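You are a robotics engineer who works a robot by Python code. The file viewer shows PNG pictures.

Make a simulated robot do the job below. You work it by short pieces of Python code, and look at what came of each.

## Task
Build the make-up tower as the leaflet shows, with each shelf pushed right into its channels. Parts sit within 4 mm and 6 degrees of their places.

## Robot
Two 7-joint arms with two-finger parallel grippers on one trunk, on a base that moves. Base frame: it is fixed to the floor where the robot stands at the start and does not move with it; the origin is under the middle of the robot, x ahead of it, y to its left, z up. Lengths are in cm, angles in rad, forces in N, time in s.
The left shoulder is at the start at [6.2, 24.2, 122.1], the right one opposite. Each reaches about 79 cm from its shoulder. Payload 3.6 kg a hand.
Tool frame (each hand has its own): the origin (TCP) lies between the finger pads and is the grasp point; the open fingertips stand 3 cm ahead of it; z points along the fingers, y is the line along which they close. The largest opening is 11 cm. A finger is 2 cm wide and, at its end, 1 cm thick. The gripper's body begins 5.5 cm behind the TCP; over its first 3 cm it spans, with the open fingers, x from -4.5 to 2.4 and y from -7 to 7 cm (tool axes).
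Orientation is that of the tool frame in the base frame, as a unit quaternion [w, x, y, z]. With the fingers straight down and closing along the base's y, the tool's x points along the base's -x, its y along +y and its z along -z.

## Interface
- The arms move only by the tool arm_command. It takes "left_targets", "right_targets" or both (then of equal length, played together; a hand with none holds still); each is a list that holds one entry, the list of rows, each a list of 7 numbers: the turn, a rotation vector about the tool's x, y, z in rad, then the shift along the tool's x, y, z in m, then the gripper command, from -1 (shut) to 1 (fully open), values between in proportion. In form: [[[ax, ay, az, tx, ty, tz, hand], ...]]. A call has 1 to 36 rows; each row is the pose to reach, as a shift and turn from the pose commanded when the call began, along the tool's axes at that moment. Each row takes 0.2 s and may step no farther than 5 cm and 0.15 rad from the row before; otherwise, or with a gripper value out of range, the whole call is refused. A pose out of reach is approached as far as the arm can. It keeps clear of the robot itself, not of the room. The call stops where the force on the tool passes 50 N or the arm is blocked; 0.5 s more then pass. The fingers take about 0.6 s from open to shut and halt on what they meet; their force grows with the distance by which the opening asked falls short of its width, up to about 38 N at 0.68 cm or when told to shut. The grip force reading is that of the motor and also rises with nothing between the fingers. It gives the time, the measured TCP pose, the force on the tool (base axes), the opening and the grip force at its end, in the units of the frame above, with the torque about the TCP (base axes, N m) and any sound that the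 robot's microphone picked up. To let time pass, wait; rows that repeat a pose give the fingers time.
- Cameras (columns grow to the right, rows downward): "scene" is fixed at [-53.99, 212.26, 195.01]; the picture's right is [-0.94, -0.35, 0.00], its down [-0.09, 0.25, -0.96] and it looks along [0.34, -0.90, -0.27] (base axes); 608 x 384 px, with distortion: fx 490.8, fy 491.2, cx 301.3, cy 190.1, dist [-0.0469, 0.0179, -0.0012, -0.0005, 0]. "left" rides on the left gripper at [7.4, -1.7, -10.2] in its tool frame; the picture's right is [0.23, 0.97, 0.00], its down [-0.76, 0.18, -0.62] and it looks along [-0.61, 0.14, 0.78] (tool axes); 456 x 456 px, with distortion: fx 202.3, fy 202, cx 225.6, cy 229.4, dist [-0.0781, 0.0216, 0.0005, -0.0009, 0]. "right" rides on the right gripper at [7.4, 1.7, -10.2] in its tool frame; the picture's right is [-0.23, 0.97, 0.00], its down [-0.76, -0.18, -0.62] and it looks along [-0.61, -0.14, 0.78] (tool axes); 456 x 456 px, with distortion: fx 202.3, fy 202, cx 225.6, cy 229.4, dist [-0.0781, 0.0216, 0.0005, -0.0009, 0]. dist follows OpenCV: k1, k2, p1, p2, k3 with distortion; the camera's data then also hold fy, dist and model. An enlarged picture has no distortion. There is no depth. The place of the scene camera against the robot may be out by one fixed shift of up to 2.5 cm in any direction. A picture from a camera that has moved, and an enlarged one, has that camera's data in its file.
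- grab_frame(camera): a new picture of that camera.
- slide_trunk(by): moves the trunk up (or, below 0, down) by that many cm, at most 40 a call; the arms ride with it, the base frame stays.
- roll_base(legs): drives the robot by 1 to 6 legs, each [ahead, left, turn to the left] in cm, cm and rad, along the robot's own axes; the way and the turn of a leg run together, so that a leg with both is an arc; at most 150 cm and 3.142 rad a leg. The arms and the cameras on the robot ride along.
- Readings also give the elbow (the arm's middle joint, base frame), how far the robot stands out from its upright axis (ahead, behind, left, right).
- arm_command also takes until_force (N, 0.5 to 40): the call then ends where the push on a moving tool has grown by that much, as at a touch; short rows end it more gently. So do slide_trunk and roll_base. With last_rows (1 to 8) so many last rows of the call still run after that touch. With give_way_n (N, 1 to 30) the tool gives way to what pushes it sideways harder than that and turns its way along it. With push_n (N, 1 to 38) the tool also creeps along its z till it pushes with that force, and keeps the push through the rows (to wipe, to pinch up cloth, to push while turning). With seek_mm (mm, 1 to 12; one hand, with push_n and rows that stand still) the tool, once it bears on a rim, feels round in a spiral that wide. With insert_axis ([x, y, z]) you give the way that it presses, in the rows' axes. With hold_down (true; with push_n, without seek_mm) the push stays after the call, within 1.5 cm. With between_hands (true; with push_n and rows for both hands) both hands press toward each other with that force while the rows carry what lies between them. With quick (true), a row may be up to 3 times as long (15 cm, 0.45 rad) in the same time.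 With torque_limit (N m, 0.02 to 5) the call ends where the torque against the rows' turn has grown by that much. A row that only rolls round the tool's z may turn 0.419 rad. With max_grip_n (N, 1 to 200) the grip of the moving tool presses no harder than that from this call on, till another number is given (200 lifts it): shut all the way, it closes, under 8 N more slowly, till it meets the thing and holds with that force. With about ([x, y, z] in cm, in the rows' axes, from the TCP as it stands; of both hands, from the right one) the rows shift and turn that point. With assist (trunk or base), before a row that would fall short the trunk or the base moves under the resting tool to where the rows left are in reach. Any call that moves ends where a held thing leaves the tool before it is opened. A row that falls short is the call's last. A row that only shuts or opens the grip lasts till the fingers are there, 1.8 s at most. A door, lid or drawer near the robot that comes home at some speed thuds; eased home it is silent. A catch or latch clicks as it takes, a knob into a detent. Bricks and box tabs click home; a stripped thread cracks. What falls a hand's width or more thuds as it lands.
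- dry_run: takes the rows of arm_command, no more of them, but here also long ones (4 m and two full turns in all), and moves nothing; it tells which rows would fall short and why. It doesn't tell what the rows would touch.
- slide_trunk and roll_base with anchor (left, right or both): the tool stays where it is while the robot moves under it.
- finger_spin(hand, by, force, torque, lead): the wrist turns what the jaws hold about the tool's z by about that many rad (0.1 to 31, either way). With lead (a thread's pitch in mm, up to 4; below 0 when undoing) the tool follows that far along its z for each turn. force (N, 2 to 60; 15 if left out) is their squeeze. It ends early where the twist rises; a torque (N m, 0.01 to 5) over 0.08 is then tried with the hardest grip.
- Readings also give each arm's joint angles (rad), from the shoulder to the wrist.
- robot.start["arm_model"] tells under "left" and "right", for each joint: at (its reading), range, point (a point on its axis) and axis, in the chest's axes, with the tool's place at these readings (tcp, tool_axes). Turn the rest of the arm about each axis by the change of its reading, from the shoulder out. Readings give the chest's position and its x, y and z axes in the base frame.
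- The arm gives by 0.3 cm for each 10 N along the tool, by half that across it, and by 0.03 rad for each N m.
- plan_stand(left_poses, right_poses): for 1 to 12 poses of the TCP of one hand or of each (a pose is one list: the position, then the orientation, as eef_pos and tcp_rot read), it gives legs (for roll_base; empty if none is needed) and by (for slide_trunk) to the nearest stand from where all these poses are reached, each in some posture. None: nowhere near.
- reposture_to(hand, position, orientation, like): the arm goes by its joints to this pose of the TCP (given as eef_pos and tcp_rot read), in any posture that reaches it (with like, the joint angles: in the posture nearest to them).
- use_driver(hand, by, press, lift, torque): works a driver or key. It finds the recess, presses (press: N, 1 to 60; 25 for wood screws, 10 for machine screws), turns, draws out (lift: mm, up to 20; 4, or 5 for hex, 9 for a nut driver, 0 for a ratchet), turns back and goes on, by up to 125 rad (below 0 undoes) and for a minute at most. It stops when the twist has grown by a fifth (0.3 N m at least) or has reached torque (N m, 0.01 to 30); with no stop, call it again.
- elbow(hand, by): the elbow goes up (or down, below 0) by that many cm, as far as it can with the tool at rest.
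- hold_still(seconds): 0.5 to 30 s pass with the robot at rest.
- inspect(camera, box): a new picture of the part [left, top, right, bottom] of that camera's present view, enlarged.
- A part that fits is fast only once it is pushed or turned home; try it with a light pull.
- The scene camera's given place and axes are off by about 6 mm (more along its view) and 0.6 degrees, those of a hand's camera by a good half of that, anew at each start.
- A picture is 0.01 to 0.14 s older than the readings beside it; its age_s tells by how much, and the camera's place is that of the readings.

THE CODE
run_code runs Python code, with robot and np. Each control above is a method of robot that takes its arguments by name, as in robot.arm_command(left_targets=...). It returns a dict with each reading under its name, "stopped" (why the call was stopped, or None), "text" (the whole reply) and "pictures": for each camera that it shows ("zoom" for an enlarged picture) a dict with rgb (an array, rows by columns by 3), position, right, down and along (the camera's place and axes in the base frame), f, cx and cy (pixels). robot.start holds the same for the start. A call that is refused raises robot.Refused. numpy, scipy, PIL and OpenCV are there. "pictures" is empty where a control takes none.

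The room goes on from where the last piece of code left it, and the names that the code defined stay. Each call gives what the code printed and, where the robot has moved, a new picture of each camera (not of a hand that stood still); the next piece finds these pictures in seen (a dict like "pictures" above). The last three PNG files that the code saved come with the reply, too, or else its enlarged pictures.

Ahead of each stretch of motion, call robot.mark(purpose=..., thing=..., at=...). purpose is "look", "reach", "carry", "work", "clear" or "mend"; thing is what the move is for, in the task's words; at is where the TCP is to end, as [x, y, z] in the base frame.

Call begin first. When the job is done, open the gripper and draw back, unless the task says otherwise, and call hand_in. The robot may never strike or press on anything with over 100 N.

Request:
begin()

```text
The code runs in /workdir/runs/start0.
time_s: 0.0
left_eef_pos: [41.13, 2.96, 109.58]
left_tcp_rot: [0.0, 0.0, 1.0, -0.001]
left_wrist_force: [-0.2, 0.0, -0.5]
left_torque: [0.02, 0.02, -0.01]
left_gripper_width: 10.98
left_grasp_force: 0.1
left_joint angles: [2.059, 0.311, -1.78, 1.829, 2.402, -1.677, 1.96]
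left_elbow: [35.11, 30.73, 132.6]
right_eef_pos: [24.53, -54.71, 106.37]
right_tcp_rot: [0.0, 0.0, 1.0, 0.0]
right_wrist_force: [-0.3, 0.2, -0.1]
right_torque: [0.01, 0.02, 0.01]
right_gripper_width: 10.98
right_grasp_force: 0.0
right_joint angles: [1.616, 0.066, 1.414, 2.068, 0.796, 2.173, 0.251]
right_elbow: [37.09, -29.09, 120.41]
trunk travel left (down, up): [-33.6, 42.7]
robot x, y, heading: [-0.05, -0.18, -0.002]
stands out: [46.7, 27.0, 36.9, 61.7]
chest position: [4.2, 0.04, 122.33]
chest axes: [[0.9931, 0.0, -0.1176], [0.0, 1.0, 0.0001], [0.1176, -0.0001, 0.9931]]
at 0 s; pictures: scene, right, left
```

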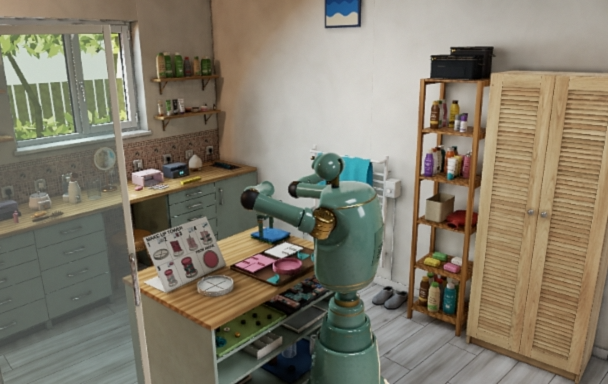

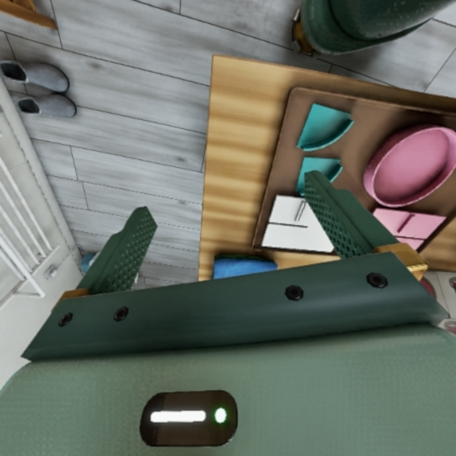

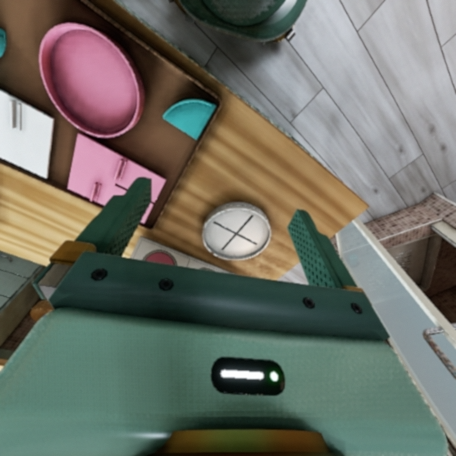

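```python
import json
print(robot.start.keys())
for k,v in robot.start['pictures'].items():
    print(k,{a:b for a,b in v.items() if a!='rgb'})
print(robot.start['arm_model'])
r=robot.inspect(camera='scene',box=[135,210,235,300])
r=robot.inspect(camera='scene',box=[190,225,320,305])
print(r['text'])
```

```text
dict_keys(['stopped', 'text', 'time_s', 'left_eef_pos', 'left_tcp_rot', 'left_wrist_force', 'left_torque', 'left_gripper_width', 'left_grasp_force', 'left_joint angles', 'left_elbow', 'right_eef_pos', 'right_tcp_rot', 'right_wrist_force', 'right_torque', 'right_gripper_width', 'right_grasp_force', 'right_joint angles', 'right_elbow', 'trunk travel left (down, up)', 'robot x, y, heading', 'stands out', 'chest position', 'chest axes', 'pictures', 'arm_model'])
scene {'position': array([-53.99, 212.26, 195.01]), 'right': array([-0.936 , -0.3519,  0.    ]), 'down': array([-0.0949,  0.2524, -0.963 ]), 'along': array([ 0.3389, -0.9014, -0.2696]), 'f': 490.8, 'cx': 301.3, 'cy': 190.1, 'fy': 491.2, 'dist': array([-0.0469,  0.0179, -0.0012, -0.0005,  0.    ]), 'model': 'radial', 'age_s': 0.078}
right {'position': array([ 17.13, -53.08, 116.6 ]), 'right': array([ 0.2273,  0.9738, -0.0019]), 'down': array([ 0.7624, -0.1767,  0.6225]), 'along': array([ 0.6059, -0.1429, -0.7826]), 'f': 202.3, 'cx': 225.6, 'cy': 229.4, 'fy': 202.0, 'dist': array([-0.0781,  0.0216,  0.0005, -0.0009,  0.    ]), 'model': 'radial', 'age_s': 0.023}
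left {'position': array([ 33.63,   1.32, 119.67]), 'right': array([-2.276e-01,  9.738e-01, -6.000e-04]), 'down': array([0.7612, 0.1783, 0.6236]), 'along': array([ 0.6073,  0.1414, -0.7817]), 'f': 202.3, 'cx': 225.6, 'cy': 229.4, 'fy': 202.0, 'dist': array([-0.0781,  0.0216,  0.0005, -0.0009,  0.    ]), 'model': 'radial', 'age_s': 0.031}
{'left': {'at': [2.06019, 0.31137, -1.78111, 1.82893, 2.40122, -1.67674, 1.96035], 'range': [[-1.15192, 2.96706], [-0.40143, 2.56563], [-2.56563, 2.56563], [0.03491, 2.51327], [-2.86234, 2.86234], [-2.86234, 2.86234], [-3.00197, 3.00197]], 'point': [[1.94, 17.38, 0.02], [1.94, 24.19, 0.02], [9.8, 27.06, 4.21], [29.2, 31.03, 13.87], [33.09, 22.19, 13.66], [35.76, 3.03, 10.6], [36.41, 3.03, 5.14]], 'axis': [[0.0, -1.0, 0.0001], [-0.4705, 0.0001, 0.8824], [-0.84, -0.3064, -0.4479], [0.4038, 0.1985, -0.8931], [-0.1362, 0.9783, 0.1559], [-0.8547, 0.3282, 0.4023], [-0.1178, -0.0001, 0.993]], 'slides': [False, False, False, False, False, False, False], 'tcp': [38.0, 3.03, -8.26], 'tool_axes': [[-0.993, -0.0008, -0.1178], [-0.0008, 1.0, 0.0], [0.1178, 0.0001, -0.993]]}, 'right': {'at': [1.61687, 0.06702, 1.41407, 2.06822, 0.79639, 2.17311, 0.25063], 'range': [[-1.15192, 2.96706], [-0.40143, 2.56563], [-2.56563, 2.56563], [0.03491, 2.51327], [-2.86234, 2.86234], [-2.86234, 2.86234], [-3.00197, 3.00197]], 'point': [[1.94, -17.35, 0.02], [1.94, -24.15, 0.02], [11.26, -24.78, 0.46], [32.82, -29.12, 1.92], [30.29, -38.35, 3.29], [19.72, -54.68, 5.48], [20.36, -54.69, 0.02]], 'axis': [[0.0, -1.0, 0.0001], [0.0466, -0.0001, -0.9989], [0.9967, -0.067, 0.0465], [0.0356, -0.1558, -0.9871], [-0.54, -0.8342, 0.1122], [0.272, -0.8391, -0.4712], [0.1176, -0.0003, -0.9931]], 'slides': [False, False, False, False, False, False, False], 'tcp': [21.95, -54.69, -13.38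], 'tool_axes': [[-0.9931, 0.0001, -0.1176], [0.0001, 1.0, -0.0003], [0.1176, -0.0003, -0.9931]]}}
4.65 times; it has an f, cx and cy of its own
at 0 s; pictures: 002_zoom.png, 003_zoom.png
```

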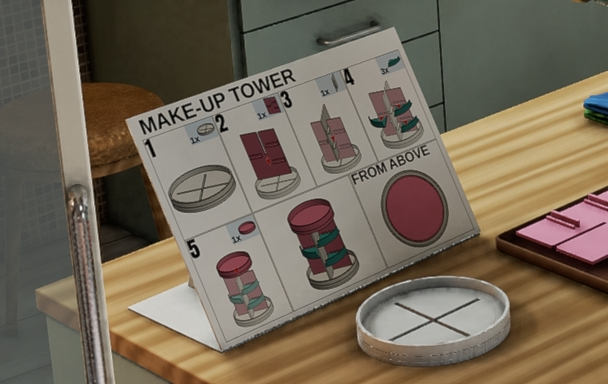

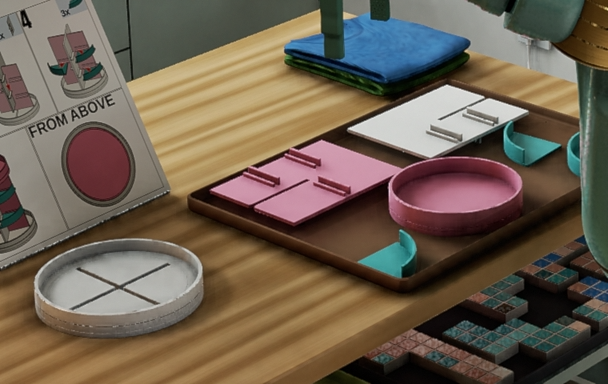

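```python
from PIL import Image
import cv2
def zoom(cam,box,name=None,scale=1):
    r=robot.inspect(camera=cam,box=box)
    p=r['pictures']['zoom']
    if name:
        im=Image.fromarray(p['rgb'])
        if scale!=1: im=im.resize((int(im.width*scale),int(im.height*scale)),Image.LANCZOS)
        im.save(name)
    return p
p=zoom('scene',[142,215,222,265],'a.png',2)
print(p['rgb'].shape,p['f'])
p=zoom('scene',[150,245,230,295],'b.png',2)
p=zoom('scene',[175,215,225,250],'c.png',2)
```

```text
(384, 608, 3) 3690.2
at 0 s; pictures: a.png, b.png, c.png
```

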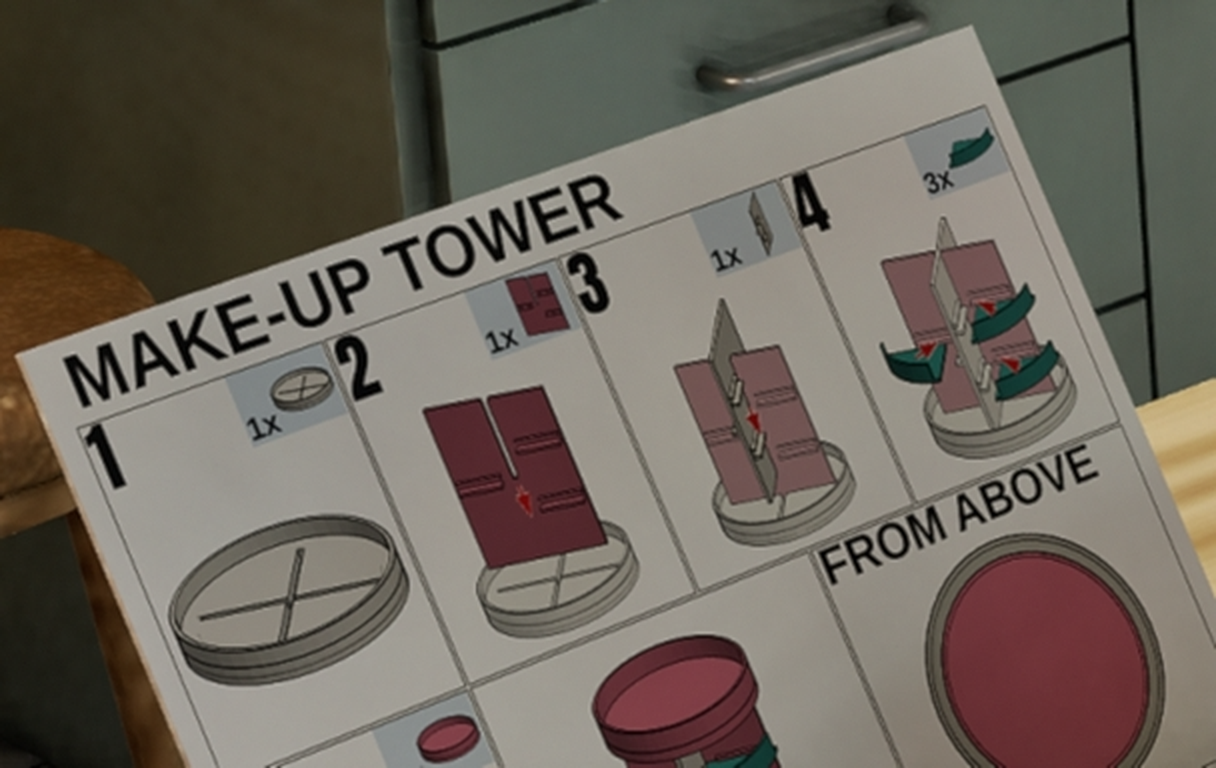

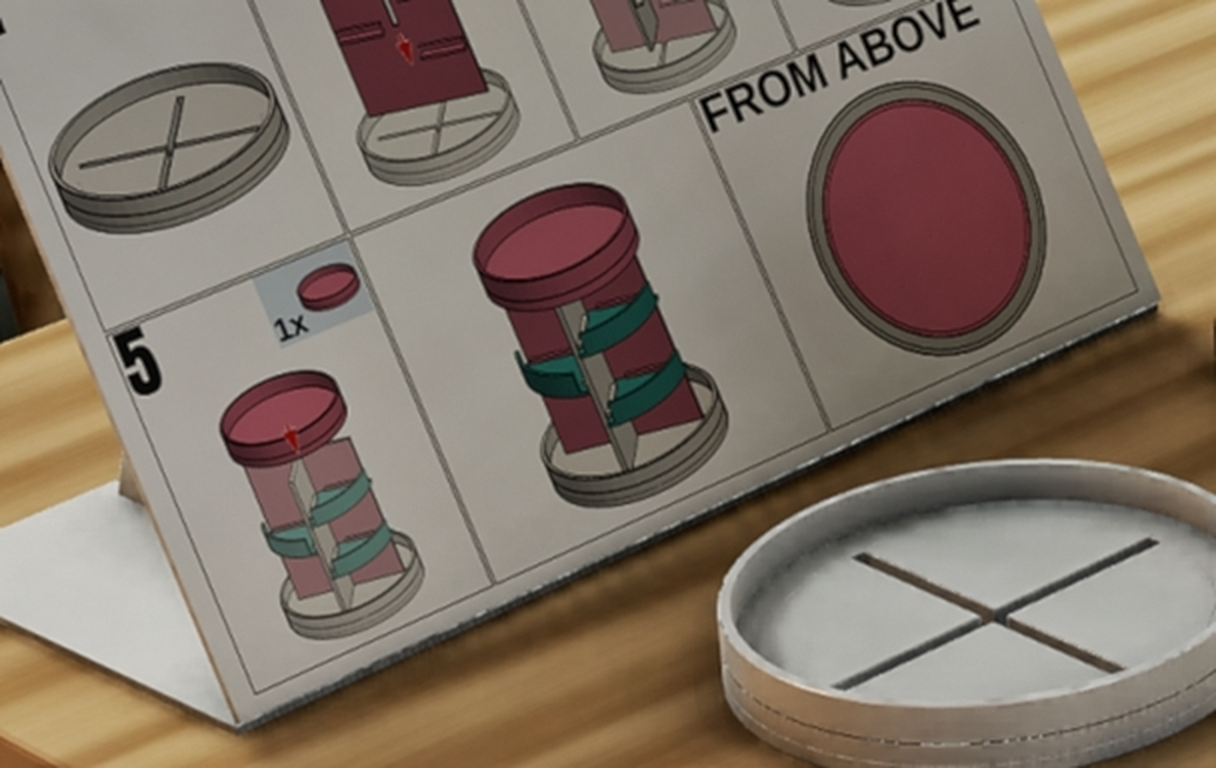

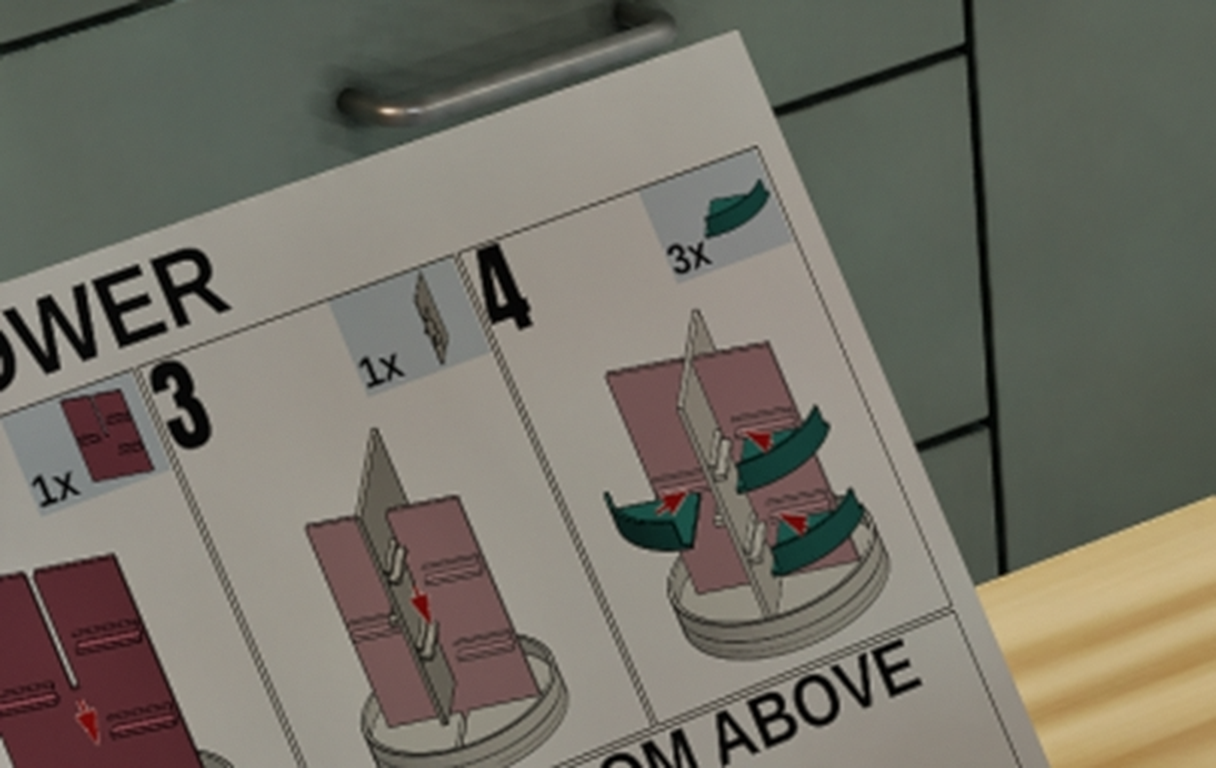

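```python
p=zoom('left',[50,115,180,235],'a.png',2)
p=zoom('left',[185,180,290,280],'b.png',2)
p=zoom('right',[245,90,385,260],'c.png',2)
```

```text
at 0 s; pictures: a.png, b.png, c.png
```

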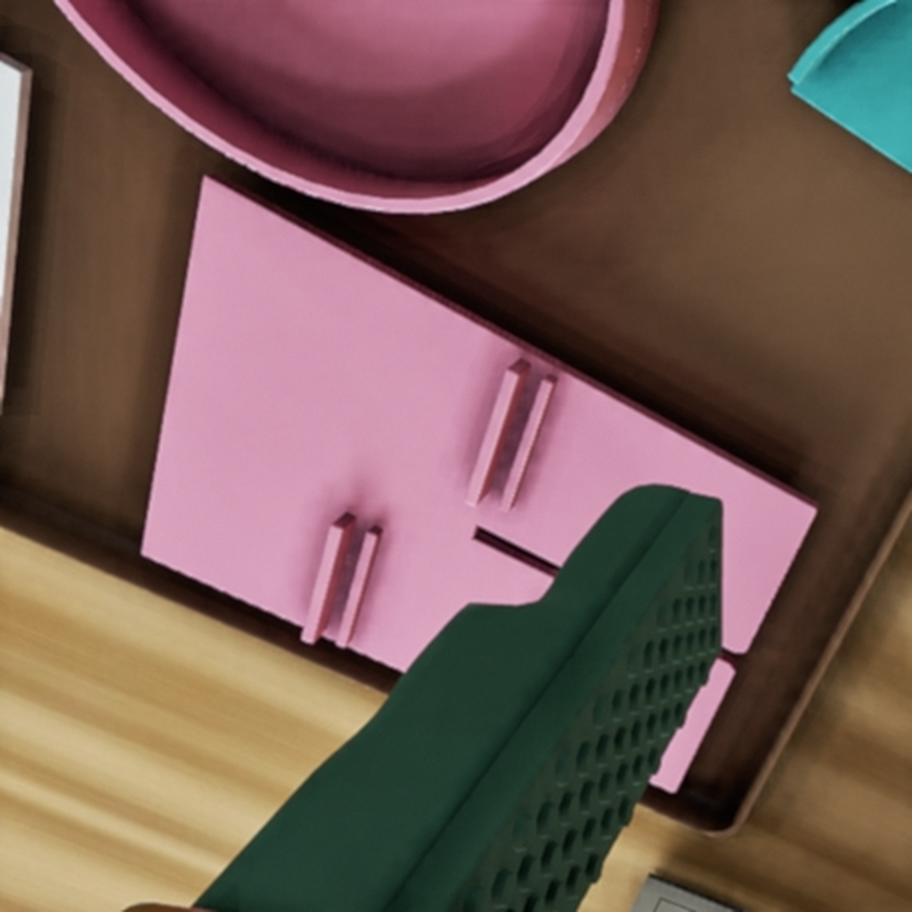

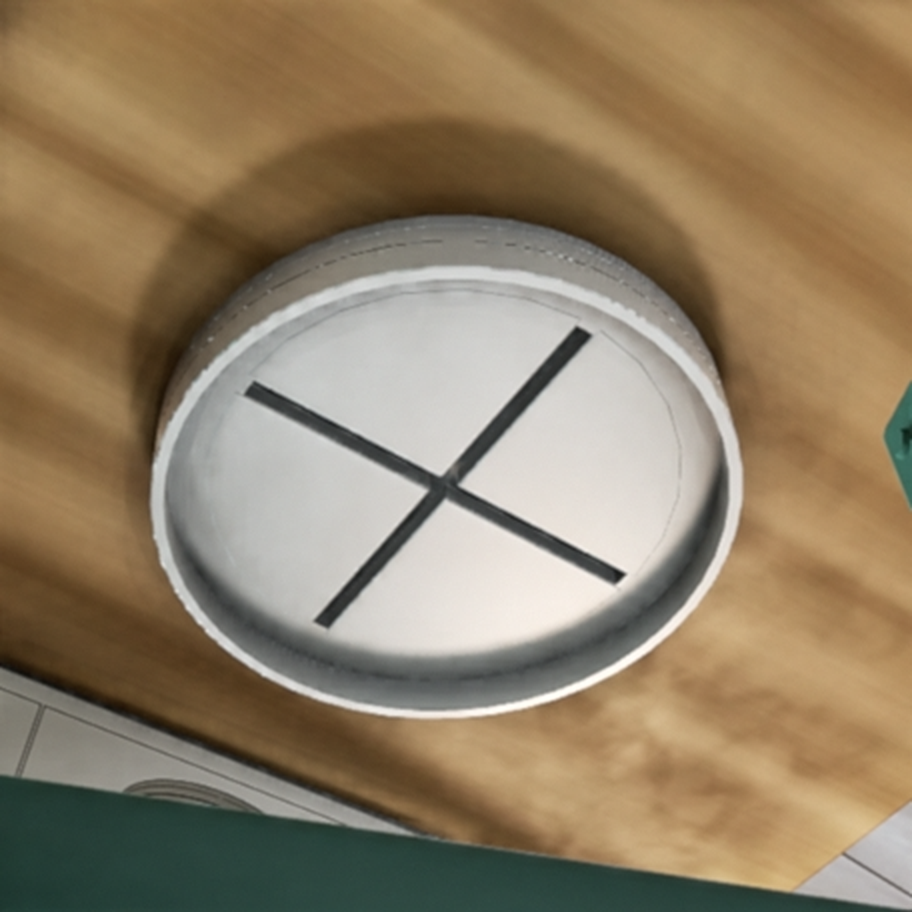

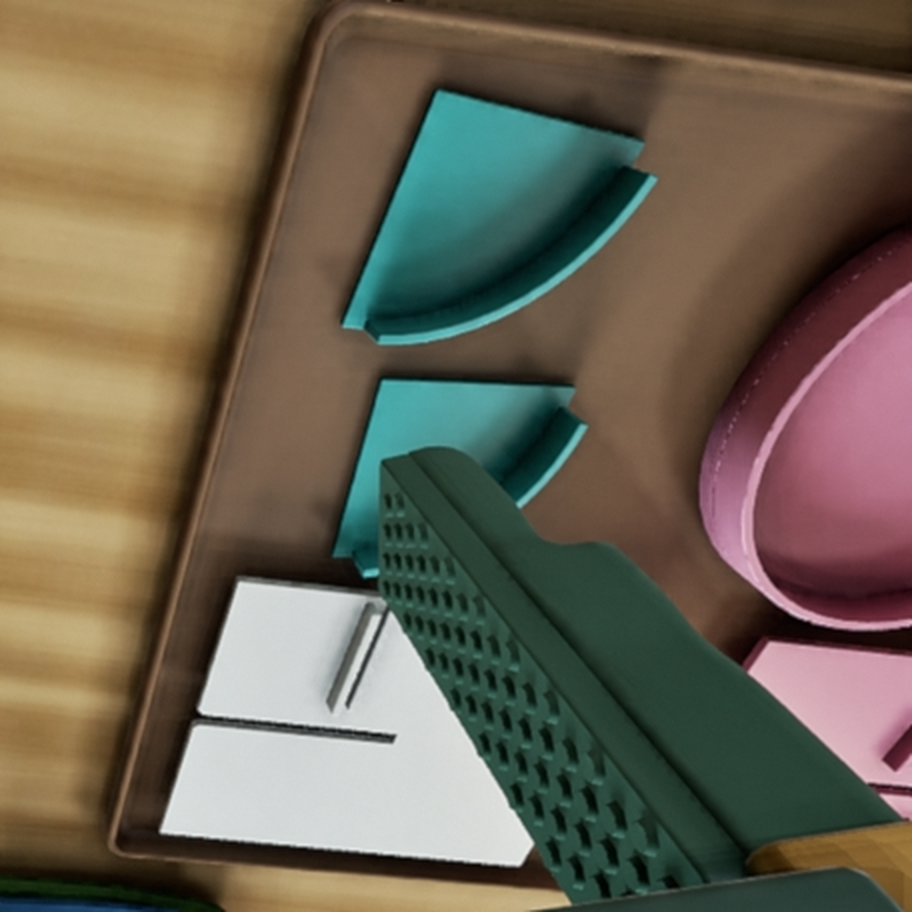

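```python
p=zoom('scene',[228,248,282,280],'a.png',2)
p=zoom('scene',[258,237,318,275],'b.png',2)
p=zoom('scene',[255,255,315,293],'c.png',2)
```

```text
at 0 s; pictures: a.png, b.png, c.png
```

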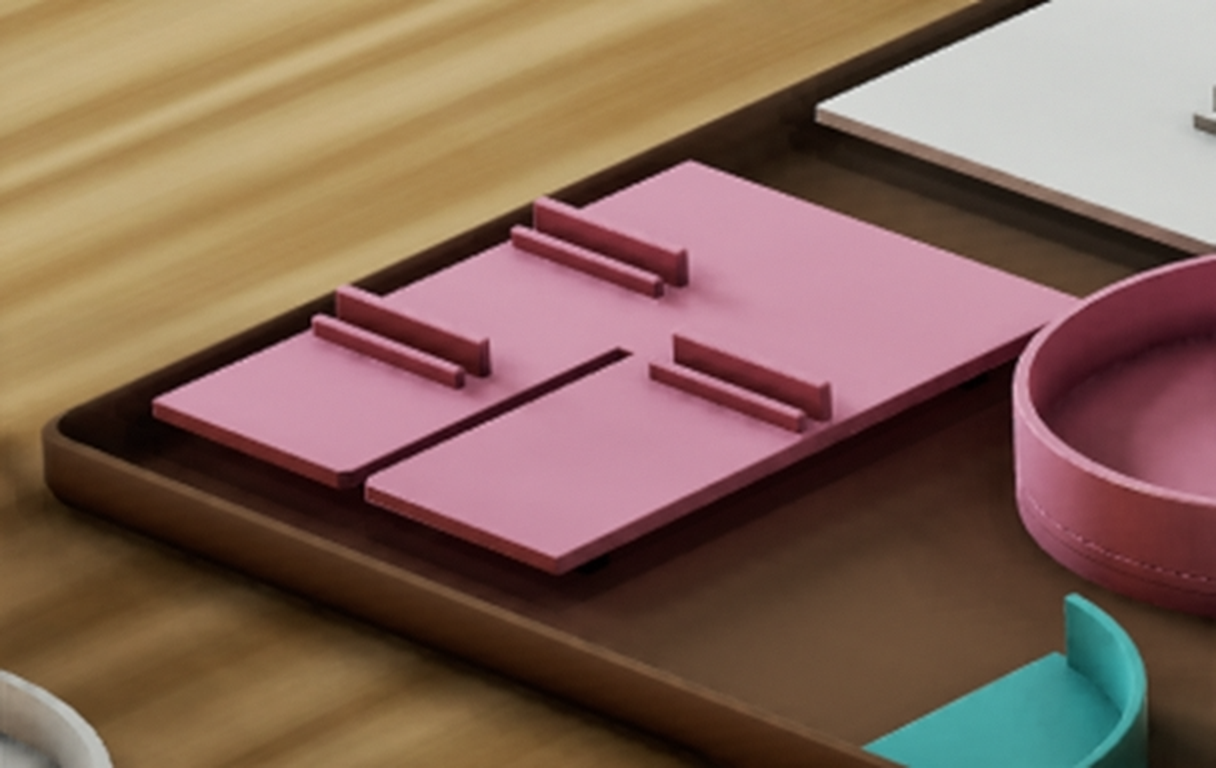

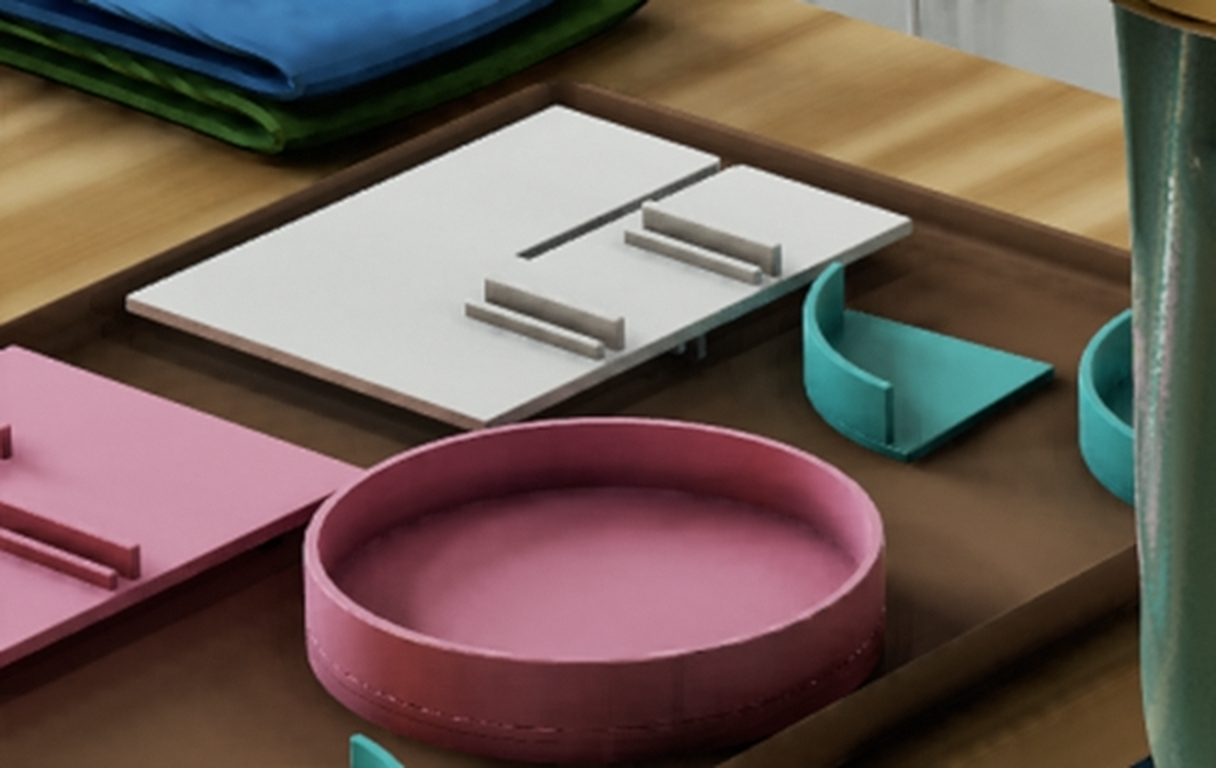

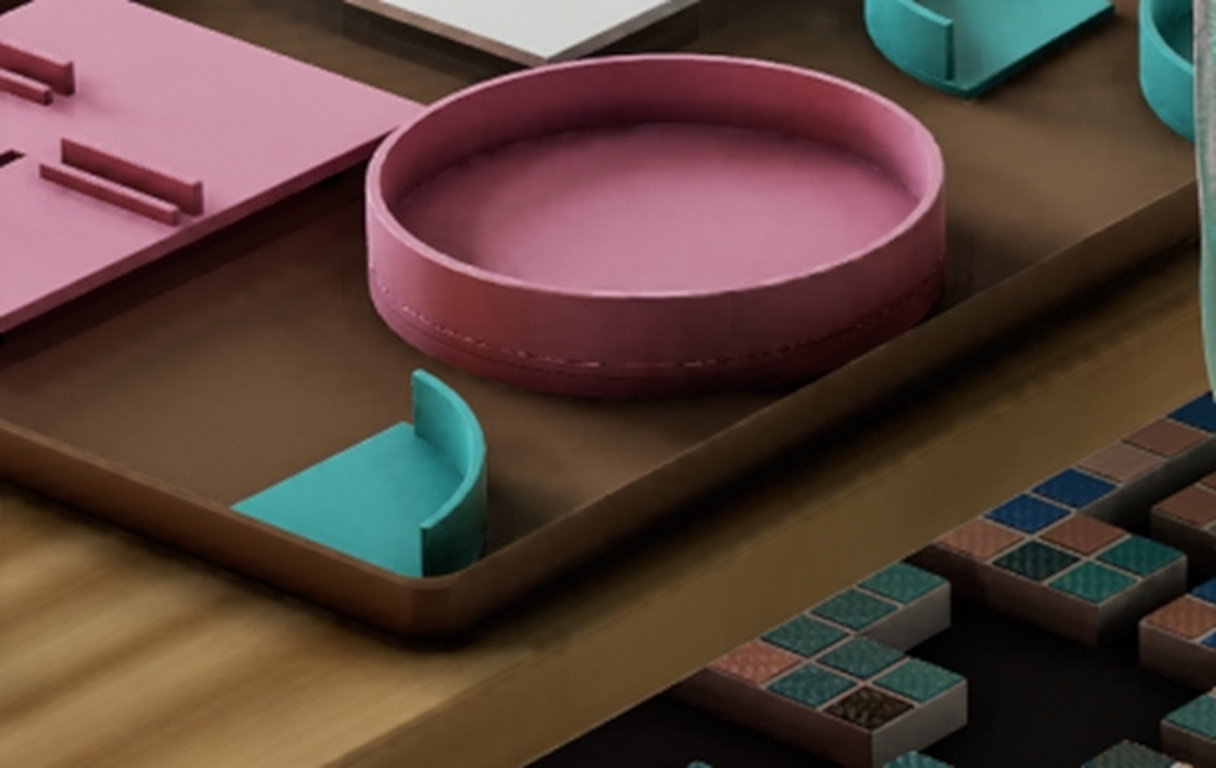

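```python
from scipy.spatial.transform import Rotation as Rot
from scipy.optimize import least_squares
np.set_printoptions(precision=3,suppress=True,linewidth=160)
def camR(p): 
    return np.array([p['right'],p['down'],p['along']],float).T
def ray(p,u,v):
    fy=p.get('fy',p['f']) or p['f']
    if p.get('dist') is not None and np.any(np.array(p['dist'])!=0):
        K=np.array([[p['f'],0,p['cx']],[0,fy,p['cy']],[0,0,1.]])
        xy=cv2.undistortPointsIter(np.array([[[u,v]]],float),K,np.array(p['dist'],float),None,None,(3,100,1e-9))[0,0]
    else: xy=[(u-p['cx'])/p['f'],(v-p['cy'])/fy]
    d=camR(p)@np.array([xy[0],xy[1],1.]); return np.array(p['position'],float),d/np.linalg.norm(d)
def proj(p,X):
    X=np.atleast_2d(np.array(X,float))
    c=np.linalg.solve(camR(p),(X-np.array(p['position'])).T).T
    x=c[:,0]/c[:,2];y=c[:,1]/c[:,2]
    fy=p.get('fy',p['f']) or p['f']
    if p.get('dist') is not None:
        k1,k2,p1,p2,k3=p['dist'];r2=x*x+y*y;s=1+k1*r2+k2*r2**2+k3*r2**3
        x,y=x*s+2*p1*x*y+p2*(r2+2*x*x),y*s+p1*(r2+2*y*y)+2*p2*x*y
    return np.stack([x*p['f']+p['cx'],y*fy+p['cy']],1)
def onz(p,u,v,z):
    o,d=ray(p,u,v); return o+d*(z-o[2])/d[2]
def tri(rs):
    A=np.zeros((3,3));b=np.zeros(3)
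    for o,d in rs:
        M=np.eye(3)-np.outer(d,d);A+=M;b+=M@o
    X=np.linalg.solve(A,b)
    return X,[float(np.linalg.norm(np.cross(X-o,d))) for o,d in rs]
def up(p,s=2):
    q=dict(p); im=Image.fromarray(p['rgb'])
    q['rgb']=np.array(im.resize((im.width*s,im.height*s),Image.BICUBIC))
    q['f']=p['f']*s; 
    if p.get('fy'): q['fy']=p['fy']*s
    q['cx']=(p['cx']+0.5)*s-0.5;q['cy']=(p['cy']+0.5)*s-0.5
    return q
Z={}
def Zm(key,cam,box,save=None,s=2):
    p=robot.inspect(camera=cam,box=box)['pictures']['zoom']
    q=up(p,s);Z[key]=q
    if save: Image.fromarray(q['rgb']).save(save)
    return q
q=Zm('Lp','left',[50,115,180,235]);print({a:b for a,b in q.items() if a!='rgb'})
Zm('Lb','left',[185,180,290,280]);Zm('Rs','right',[245,90,385,260])
Zm('Sp','scene',[228,248,282,280]);Zm('Sw','scene',[258,237,318,275]);Zm('St','scene',[255,255,315,293])
Zm('Sb','scene',[192,268,240,302],'a.png')
Zm('Lw','left',[0,70,110,190],'b.png')
Zm('Rp','right',[345,110,456,260],'c.png')
```

```text
{'position': array([ 33.63,   1.32, 119.67]), 'right': array([-0.228,  0.974, -0.001]), 'down': array([0.761, 0.178, 0.624]), 'along': array([ 0.607,  0.141, -0.782]), 'f': 1306.4, 'cx': 1207.5, 'cy': 832.1, 'age_s': 0.031}
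at 0 s; pictures: a.png, b.png, c.png
```

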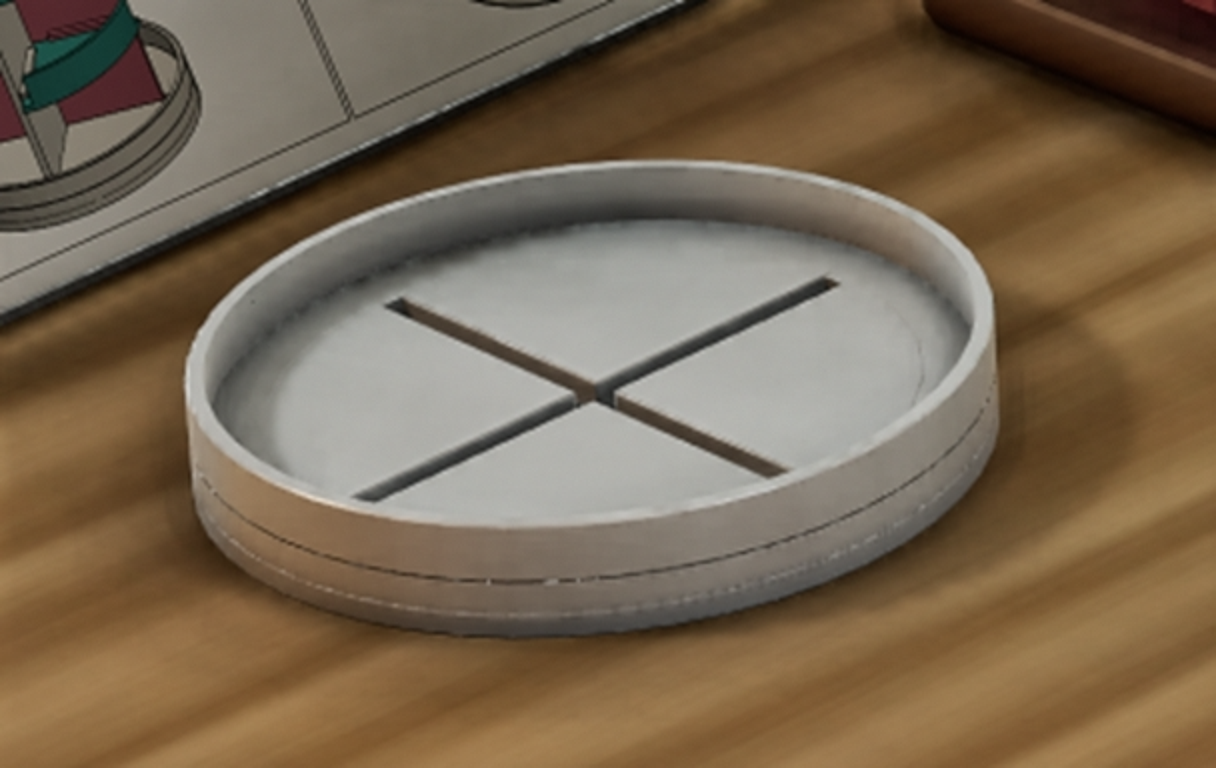

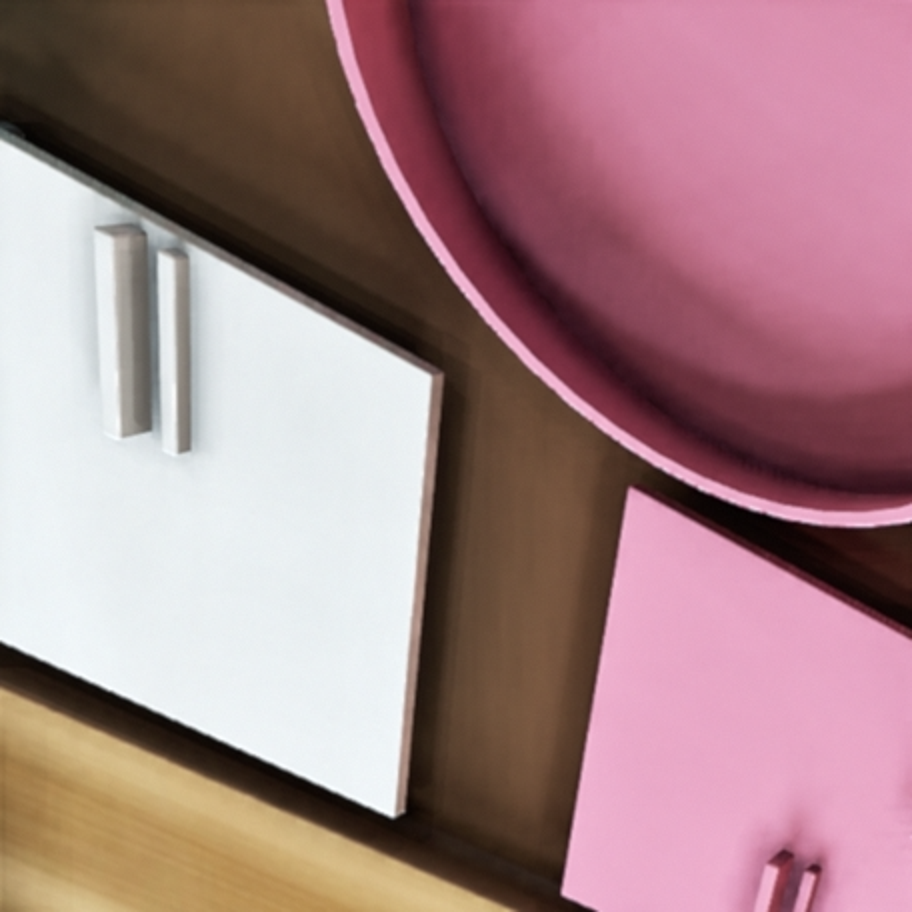

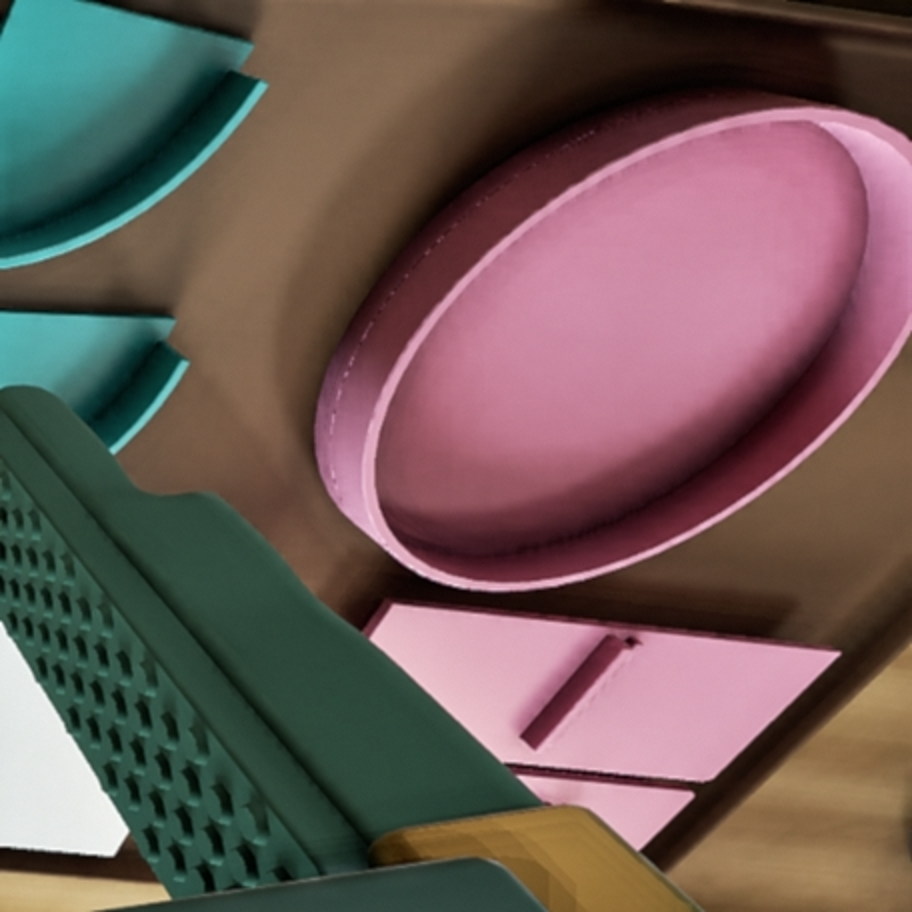

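```python
def T(*obs):
    X,e=tri([ray(Z[k],u,v) for k,u,v in obs]);return X,np.round(e,2)
pts={
'A':[('Lp',205,177),('Rp',388,602)],
'B':[('Lp',142,553),('Sp',691,160)],
'C':[('Lp',817,511),('Rp',840,653)],
'C2':[('Lp',817,511),('Rp',840,653),('Sp',558,558)],
'D':[('Lp',672,795),('Sp',153,403)],
'ps':[('Lp',476,535),('Sp',625,351)],
'E':[('Lw',434,376),('Sw',486,422)],
'F':[('Lw',396,817),('Rs',521,864)],
'F2':[('Lw',396,817),('Rs',521,864),('Sw',126,295)],
'G':[('Rs',237,579),('Sw',912,219)],
'H':[('Rs',160,833),('Sw',556,105)],
'ws':[('Rs',395,739),('Sw',523,257)],
'bc':[('Lb',444,487),('Sb',596,393)],
'b1':[('Lb',249,387),('Sb',829,280)],
'b2':[('Lb',321,624),('Sb',394,301)],
's2apex':[('Rs',382,380),('Sw',1054,368)],
}
for k,o in pts.items(): print(k,*T(*o))
```

```text
A [ 48.577 -24.824  78.395] [0.15 0.15]
B [ 61.623 -27.801  81.322] [1.33 1.33]
C [54.754 -7.059 78.972] [0.12 0.12]
C2 [55.297 -6.988 79.661] [0.68 0.99 1.64]
D [ 69.191 -11.927  79.745] [1.26 1.26]
ps [ 58.608 -17.34   80.862] [1.21 1.21]
E [ 46.352 -25.649  82.772] [0.79 0.79]
F [ 60.333 -34.039  78.557] [0.01 0.01]
F2 [ 60.848 -33.941  79.527] [0.99 1.08 2.03]
G [ 40.935 -47.286  80.316] [1.72 1.72]
H [ 54.844 -52.205  79.927] [1.66 1.66]
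ws [ 51.169 -40.735  79.98 ] [1.59 1.59]
bc [67.759 12.145 78.581] [1.17 1.17]
b1 [65.248  5.474 78.818] [1.25 1.25]
b2 [74.657  9.689 78.457] [1.23 1.23]
s2apex [ 34.263 -41.254  79.191] [1.58 1.58]
at 0 s; pictures: none, as the robot has not moved
```

```python
Zm('Sg','scene',[225,172,305,242],'a.png')
q=Zm('Su','scene',[240,257,272,277])
def bright(q,name,g=0.5):
    a=(np.clip(q['rgb']/255.,0,1)**g*255).astype(np.uint8);Image.fromarray(a).save(name)
bright(q,'b.png')
q=Zm('Su2','scene',[264,241,304,266]);bright(q,'c.png',0.6)
```

```text
at 0 s; pictures: a.png, b.png, c.png
```

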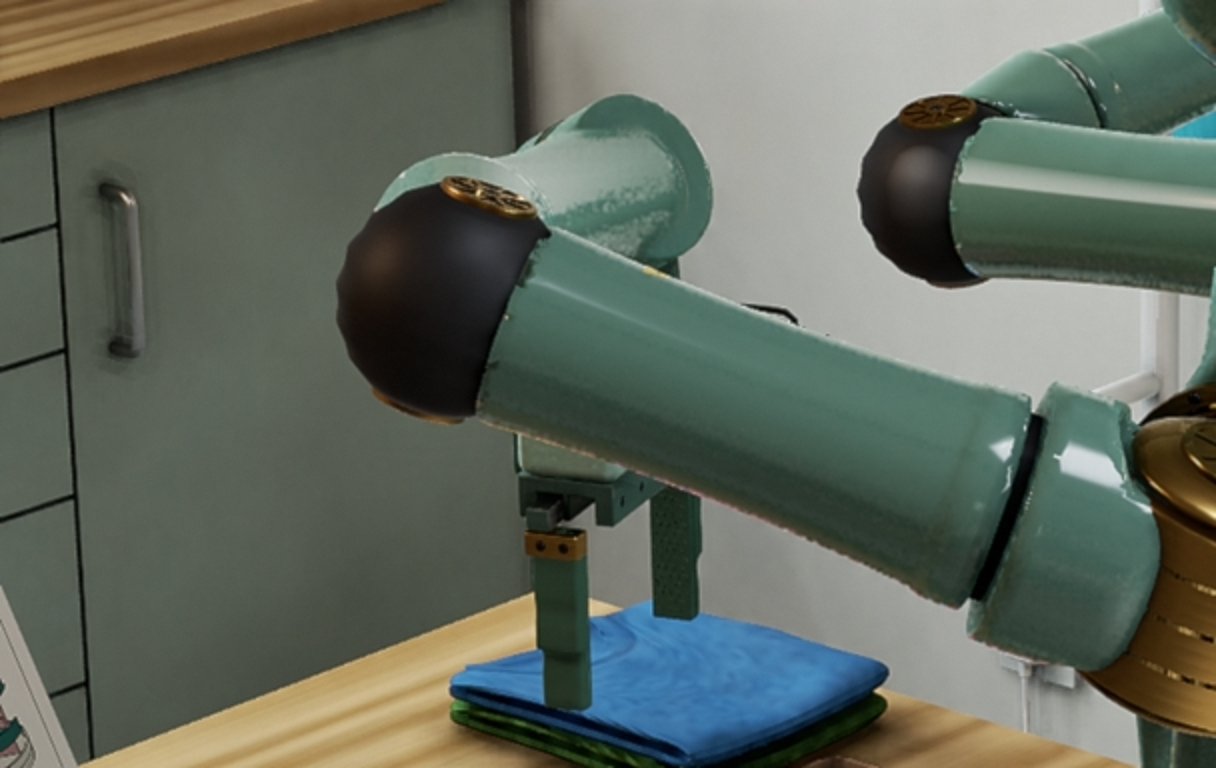

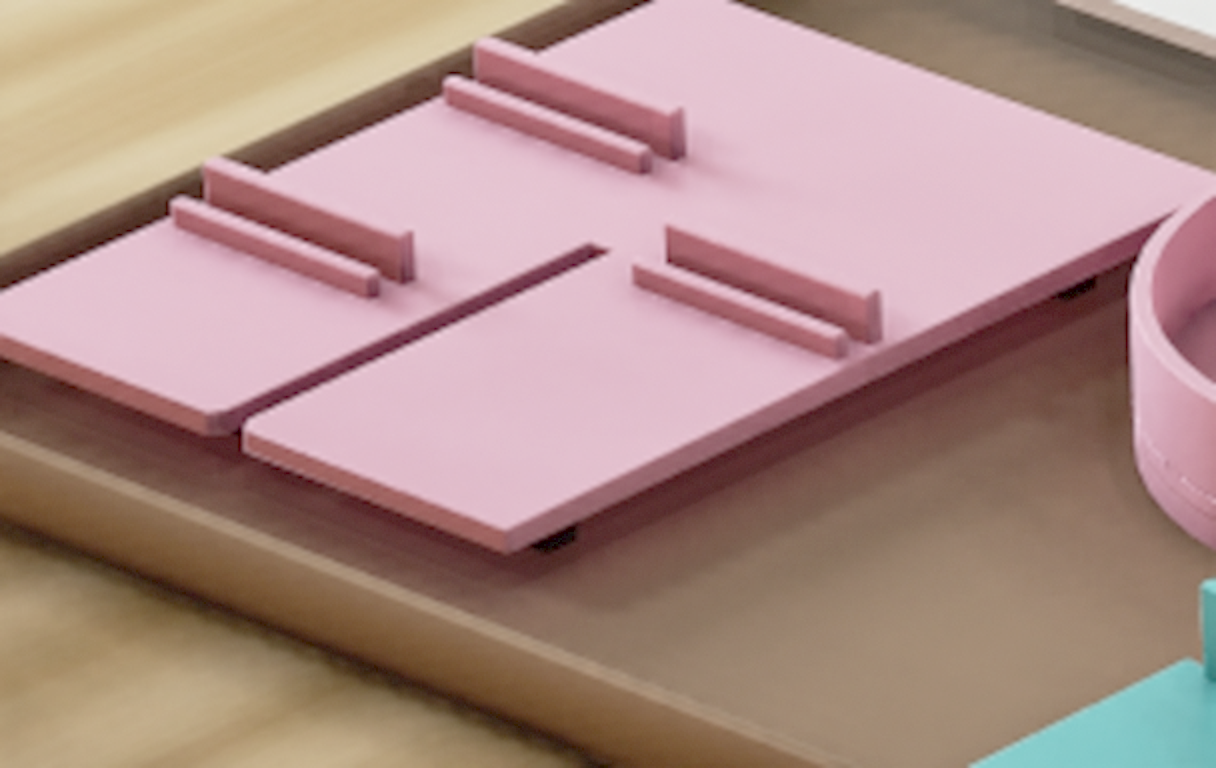

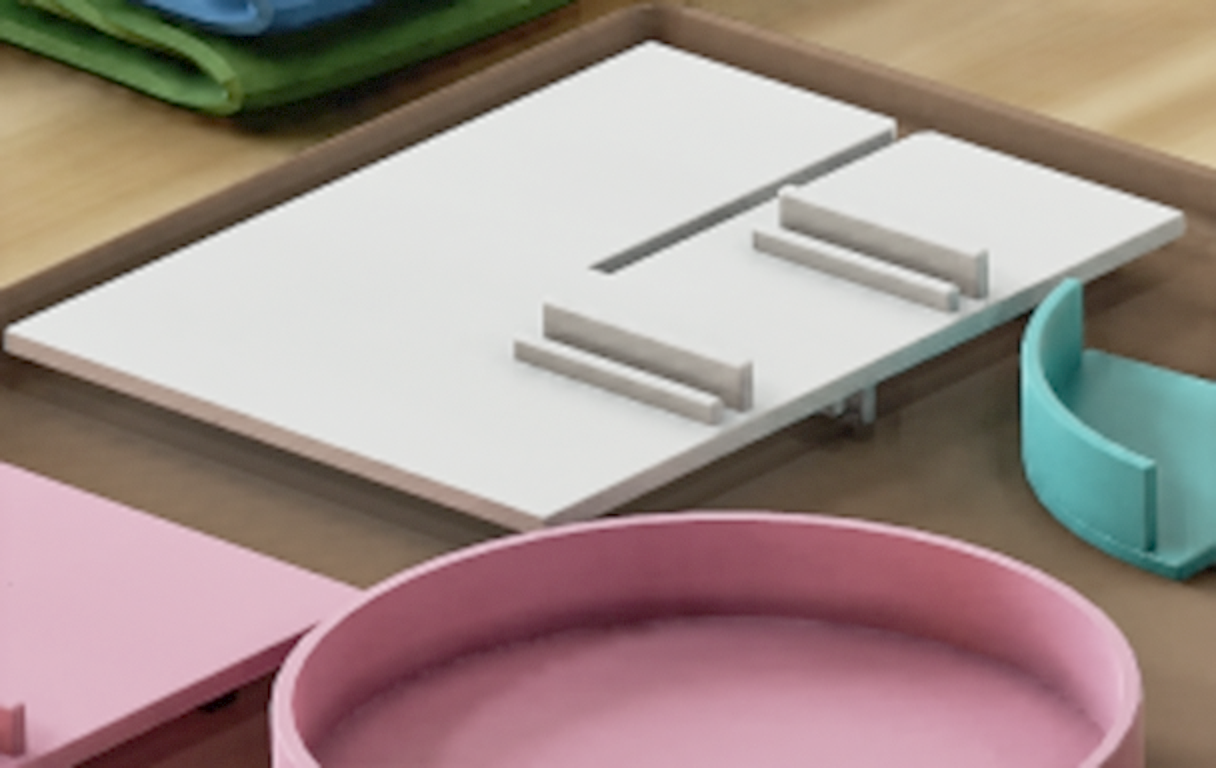

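```python
def adj(p,c):
    q=dict(p);R=Rot.from_rotvec(c[3:6]).as_matrix()
    q['position']=np.array(p['position'])+c[:3]
    for k in('right','down','along'): q[k]=R@np.array(p[k])
    return q
def Rz(a): return np.array([[np.cos(a),-np.sin(a),0],[np.sin(a),np.cos(a),0],[0,0,1.]])
# lying frames: u = right (far), v = up the panel, w = height above top face
names=['W','H','t','px','py','pz','pa','wx','wy','wz','wa','bx','by','bz','ba','sl','ps','ws','sw']
x0=dict(W=14.4,H=18.8,t=.4,px=55,py=-27,pz=78.6,pa=-.33,wx=47,wy=-49.5,wz=79,wa=-.33,bx=67.5,by=12,bz=77.6,ba=-.35,sl=7.3,ps=9.4,ws=9.4,sw=.25)
def model(m):
    P=lambda u,v,w=0: np.array([m['px'],m['py'],m['pz']])+Rz(m['pa'])@[u,v,w]
    Wt=lambda u,v,w=0: np.array([m['wx'],m['wy'],m['wz']])+Rz(m['wa'])@[u,v,w]
    B=lambda u,v,w=0: np.array([m['bx'],m['by'],m['bz']])+Rz(m['ba'])@[u,v,w]
    h=m['W']/2;H=m['H'];t=m['t'];sl=m['sl']
    return [
    (P(-h,0),[('Lp',205,177),('Rp',388,602),('Lw',630,488)]),
    (P(h,0),[('Lp',142,553),('Sp',691,159),('Lw',562,893)]),
    (P(-h,H),[('Lp',817,511),('Rp',840,653),('Sp',558,558),('Su',508,532)]),
    (P(-h,H,-t),[('Su',508,554)]),
    (P(h,H),[('Lp',673,795),('Sp',152,403)]),
    (P(0,m['ps']),[('Lp',476,534),('Sp',625,350),('Su',599,246)]),
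    (Wt(-h,H),[('Lw',434,376),('Sw',486,422),('Su2',546,516)]),
    (Wt(h,H),[('Lw',396,817),('Rs',521,864),('Sw',125,295),('Rp',114,856),('Su2',4,332)]),
    (Wt(h,H,-t),[('Su2',4,350)]),
    (Wt(-h,0),[('Rs',237,579),('Sw',912,219),('Su2',1185,214)]),
    (Wt(-h,0,-t),[('Su2',1185,231)]),
    (Wt(h,0),[('Rs',160,833),('Sw',556,105),('Su2',652,40)]),
    (Wt(0,m['ws']),[('Rs',395,739),('Sw',522,257),('Su2',599,271)]),
    (B(0,0),[('Lb',444,487),('Sb',596,393)]),
    (B(0,-sl),[('Lb',249,387),('Sb',831,280)]),
    (B(sl,0),[('Lb',321,624),('Sb',393,301)]),
    (B(0,sl),[('Lb',620,579)]),
    (B(-sl,0),[('Lb',583,330)]),
    ]
def res(x):
    m=dict(zip(names,x[:len(names)]));c=x[len(names):].reshape(3,6)
    cs={'S':c[0],'L':c[1],'R':c[2]};r=[]
    for X,obs in model(m):
        for k,u,v in obs: r+=list((proj(adj(Z[k],cs[k[0]]),X)[0]-[u,v])/1.5)
    r+=list(c[0,:3]/1.5)+list(c[0,3:]/0.007)
    for i in(1,2): r+=list(c[i,:3]/0.22)+list(c[i,3:]/0.004)
    r.append((m['sw']-.25)*10)
    return np.array(r)
s=least_squares(res,np.r_[[x0[n] for n in names],np.zeros(18)])
M0=dict(zip(names,s.x));C0=s.x[len(names):].reshape(3,6)
sd=np.sqrt(np.diag(np.linalg.inv(s.jac.T@s.jac)))
for n,a,b in zip(names,s.x,sd): print(n,round(a,3),round(b,3))
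print(C0, np.sqrt(np.mean(s.fun**2)), np.abs(s.fun).max())
```

```text
W 14.449 0.071
H 19.151 0.084
t 0.435 0.021
px 55.331 0.24
py -27.706 0.188
pz 77.966 0.262
pa -0.349 0.003
wx 47.073 0.23
wy -49.996 0.212
wz 77.985 0.268
wa -0.351 0.003
bx 67.171 0.284
by 12.436 0.251
bz 77.196 0.261
ba -0.348 0.004
sl 7.268 0.04
ps 9.601 0.05
ws 9.609 0.054
sw 0.25 0.1
[[-0.498  1.225  0.08   0.012 -0.006 -0.011]
 [-0.35  -0.073  0.397  0.004  0.003  0.002]
 [ 0.36   0.046 -0.399 -0.005  0.006 -0.005]] 0.81862587491651 2.020882554274673
at 0 s; pictures: none, as the robot has not moved
```

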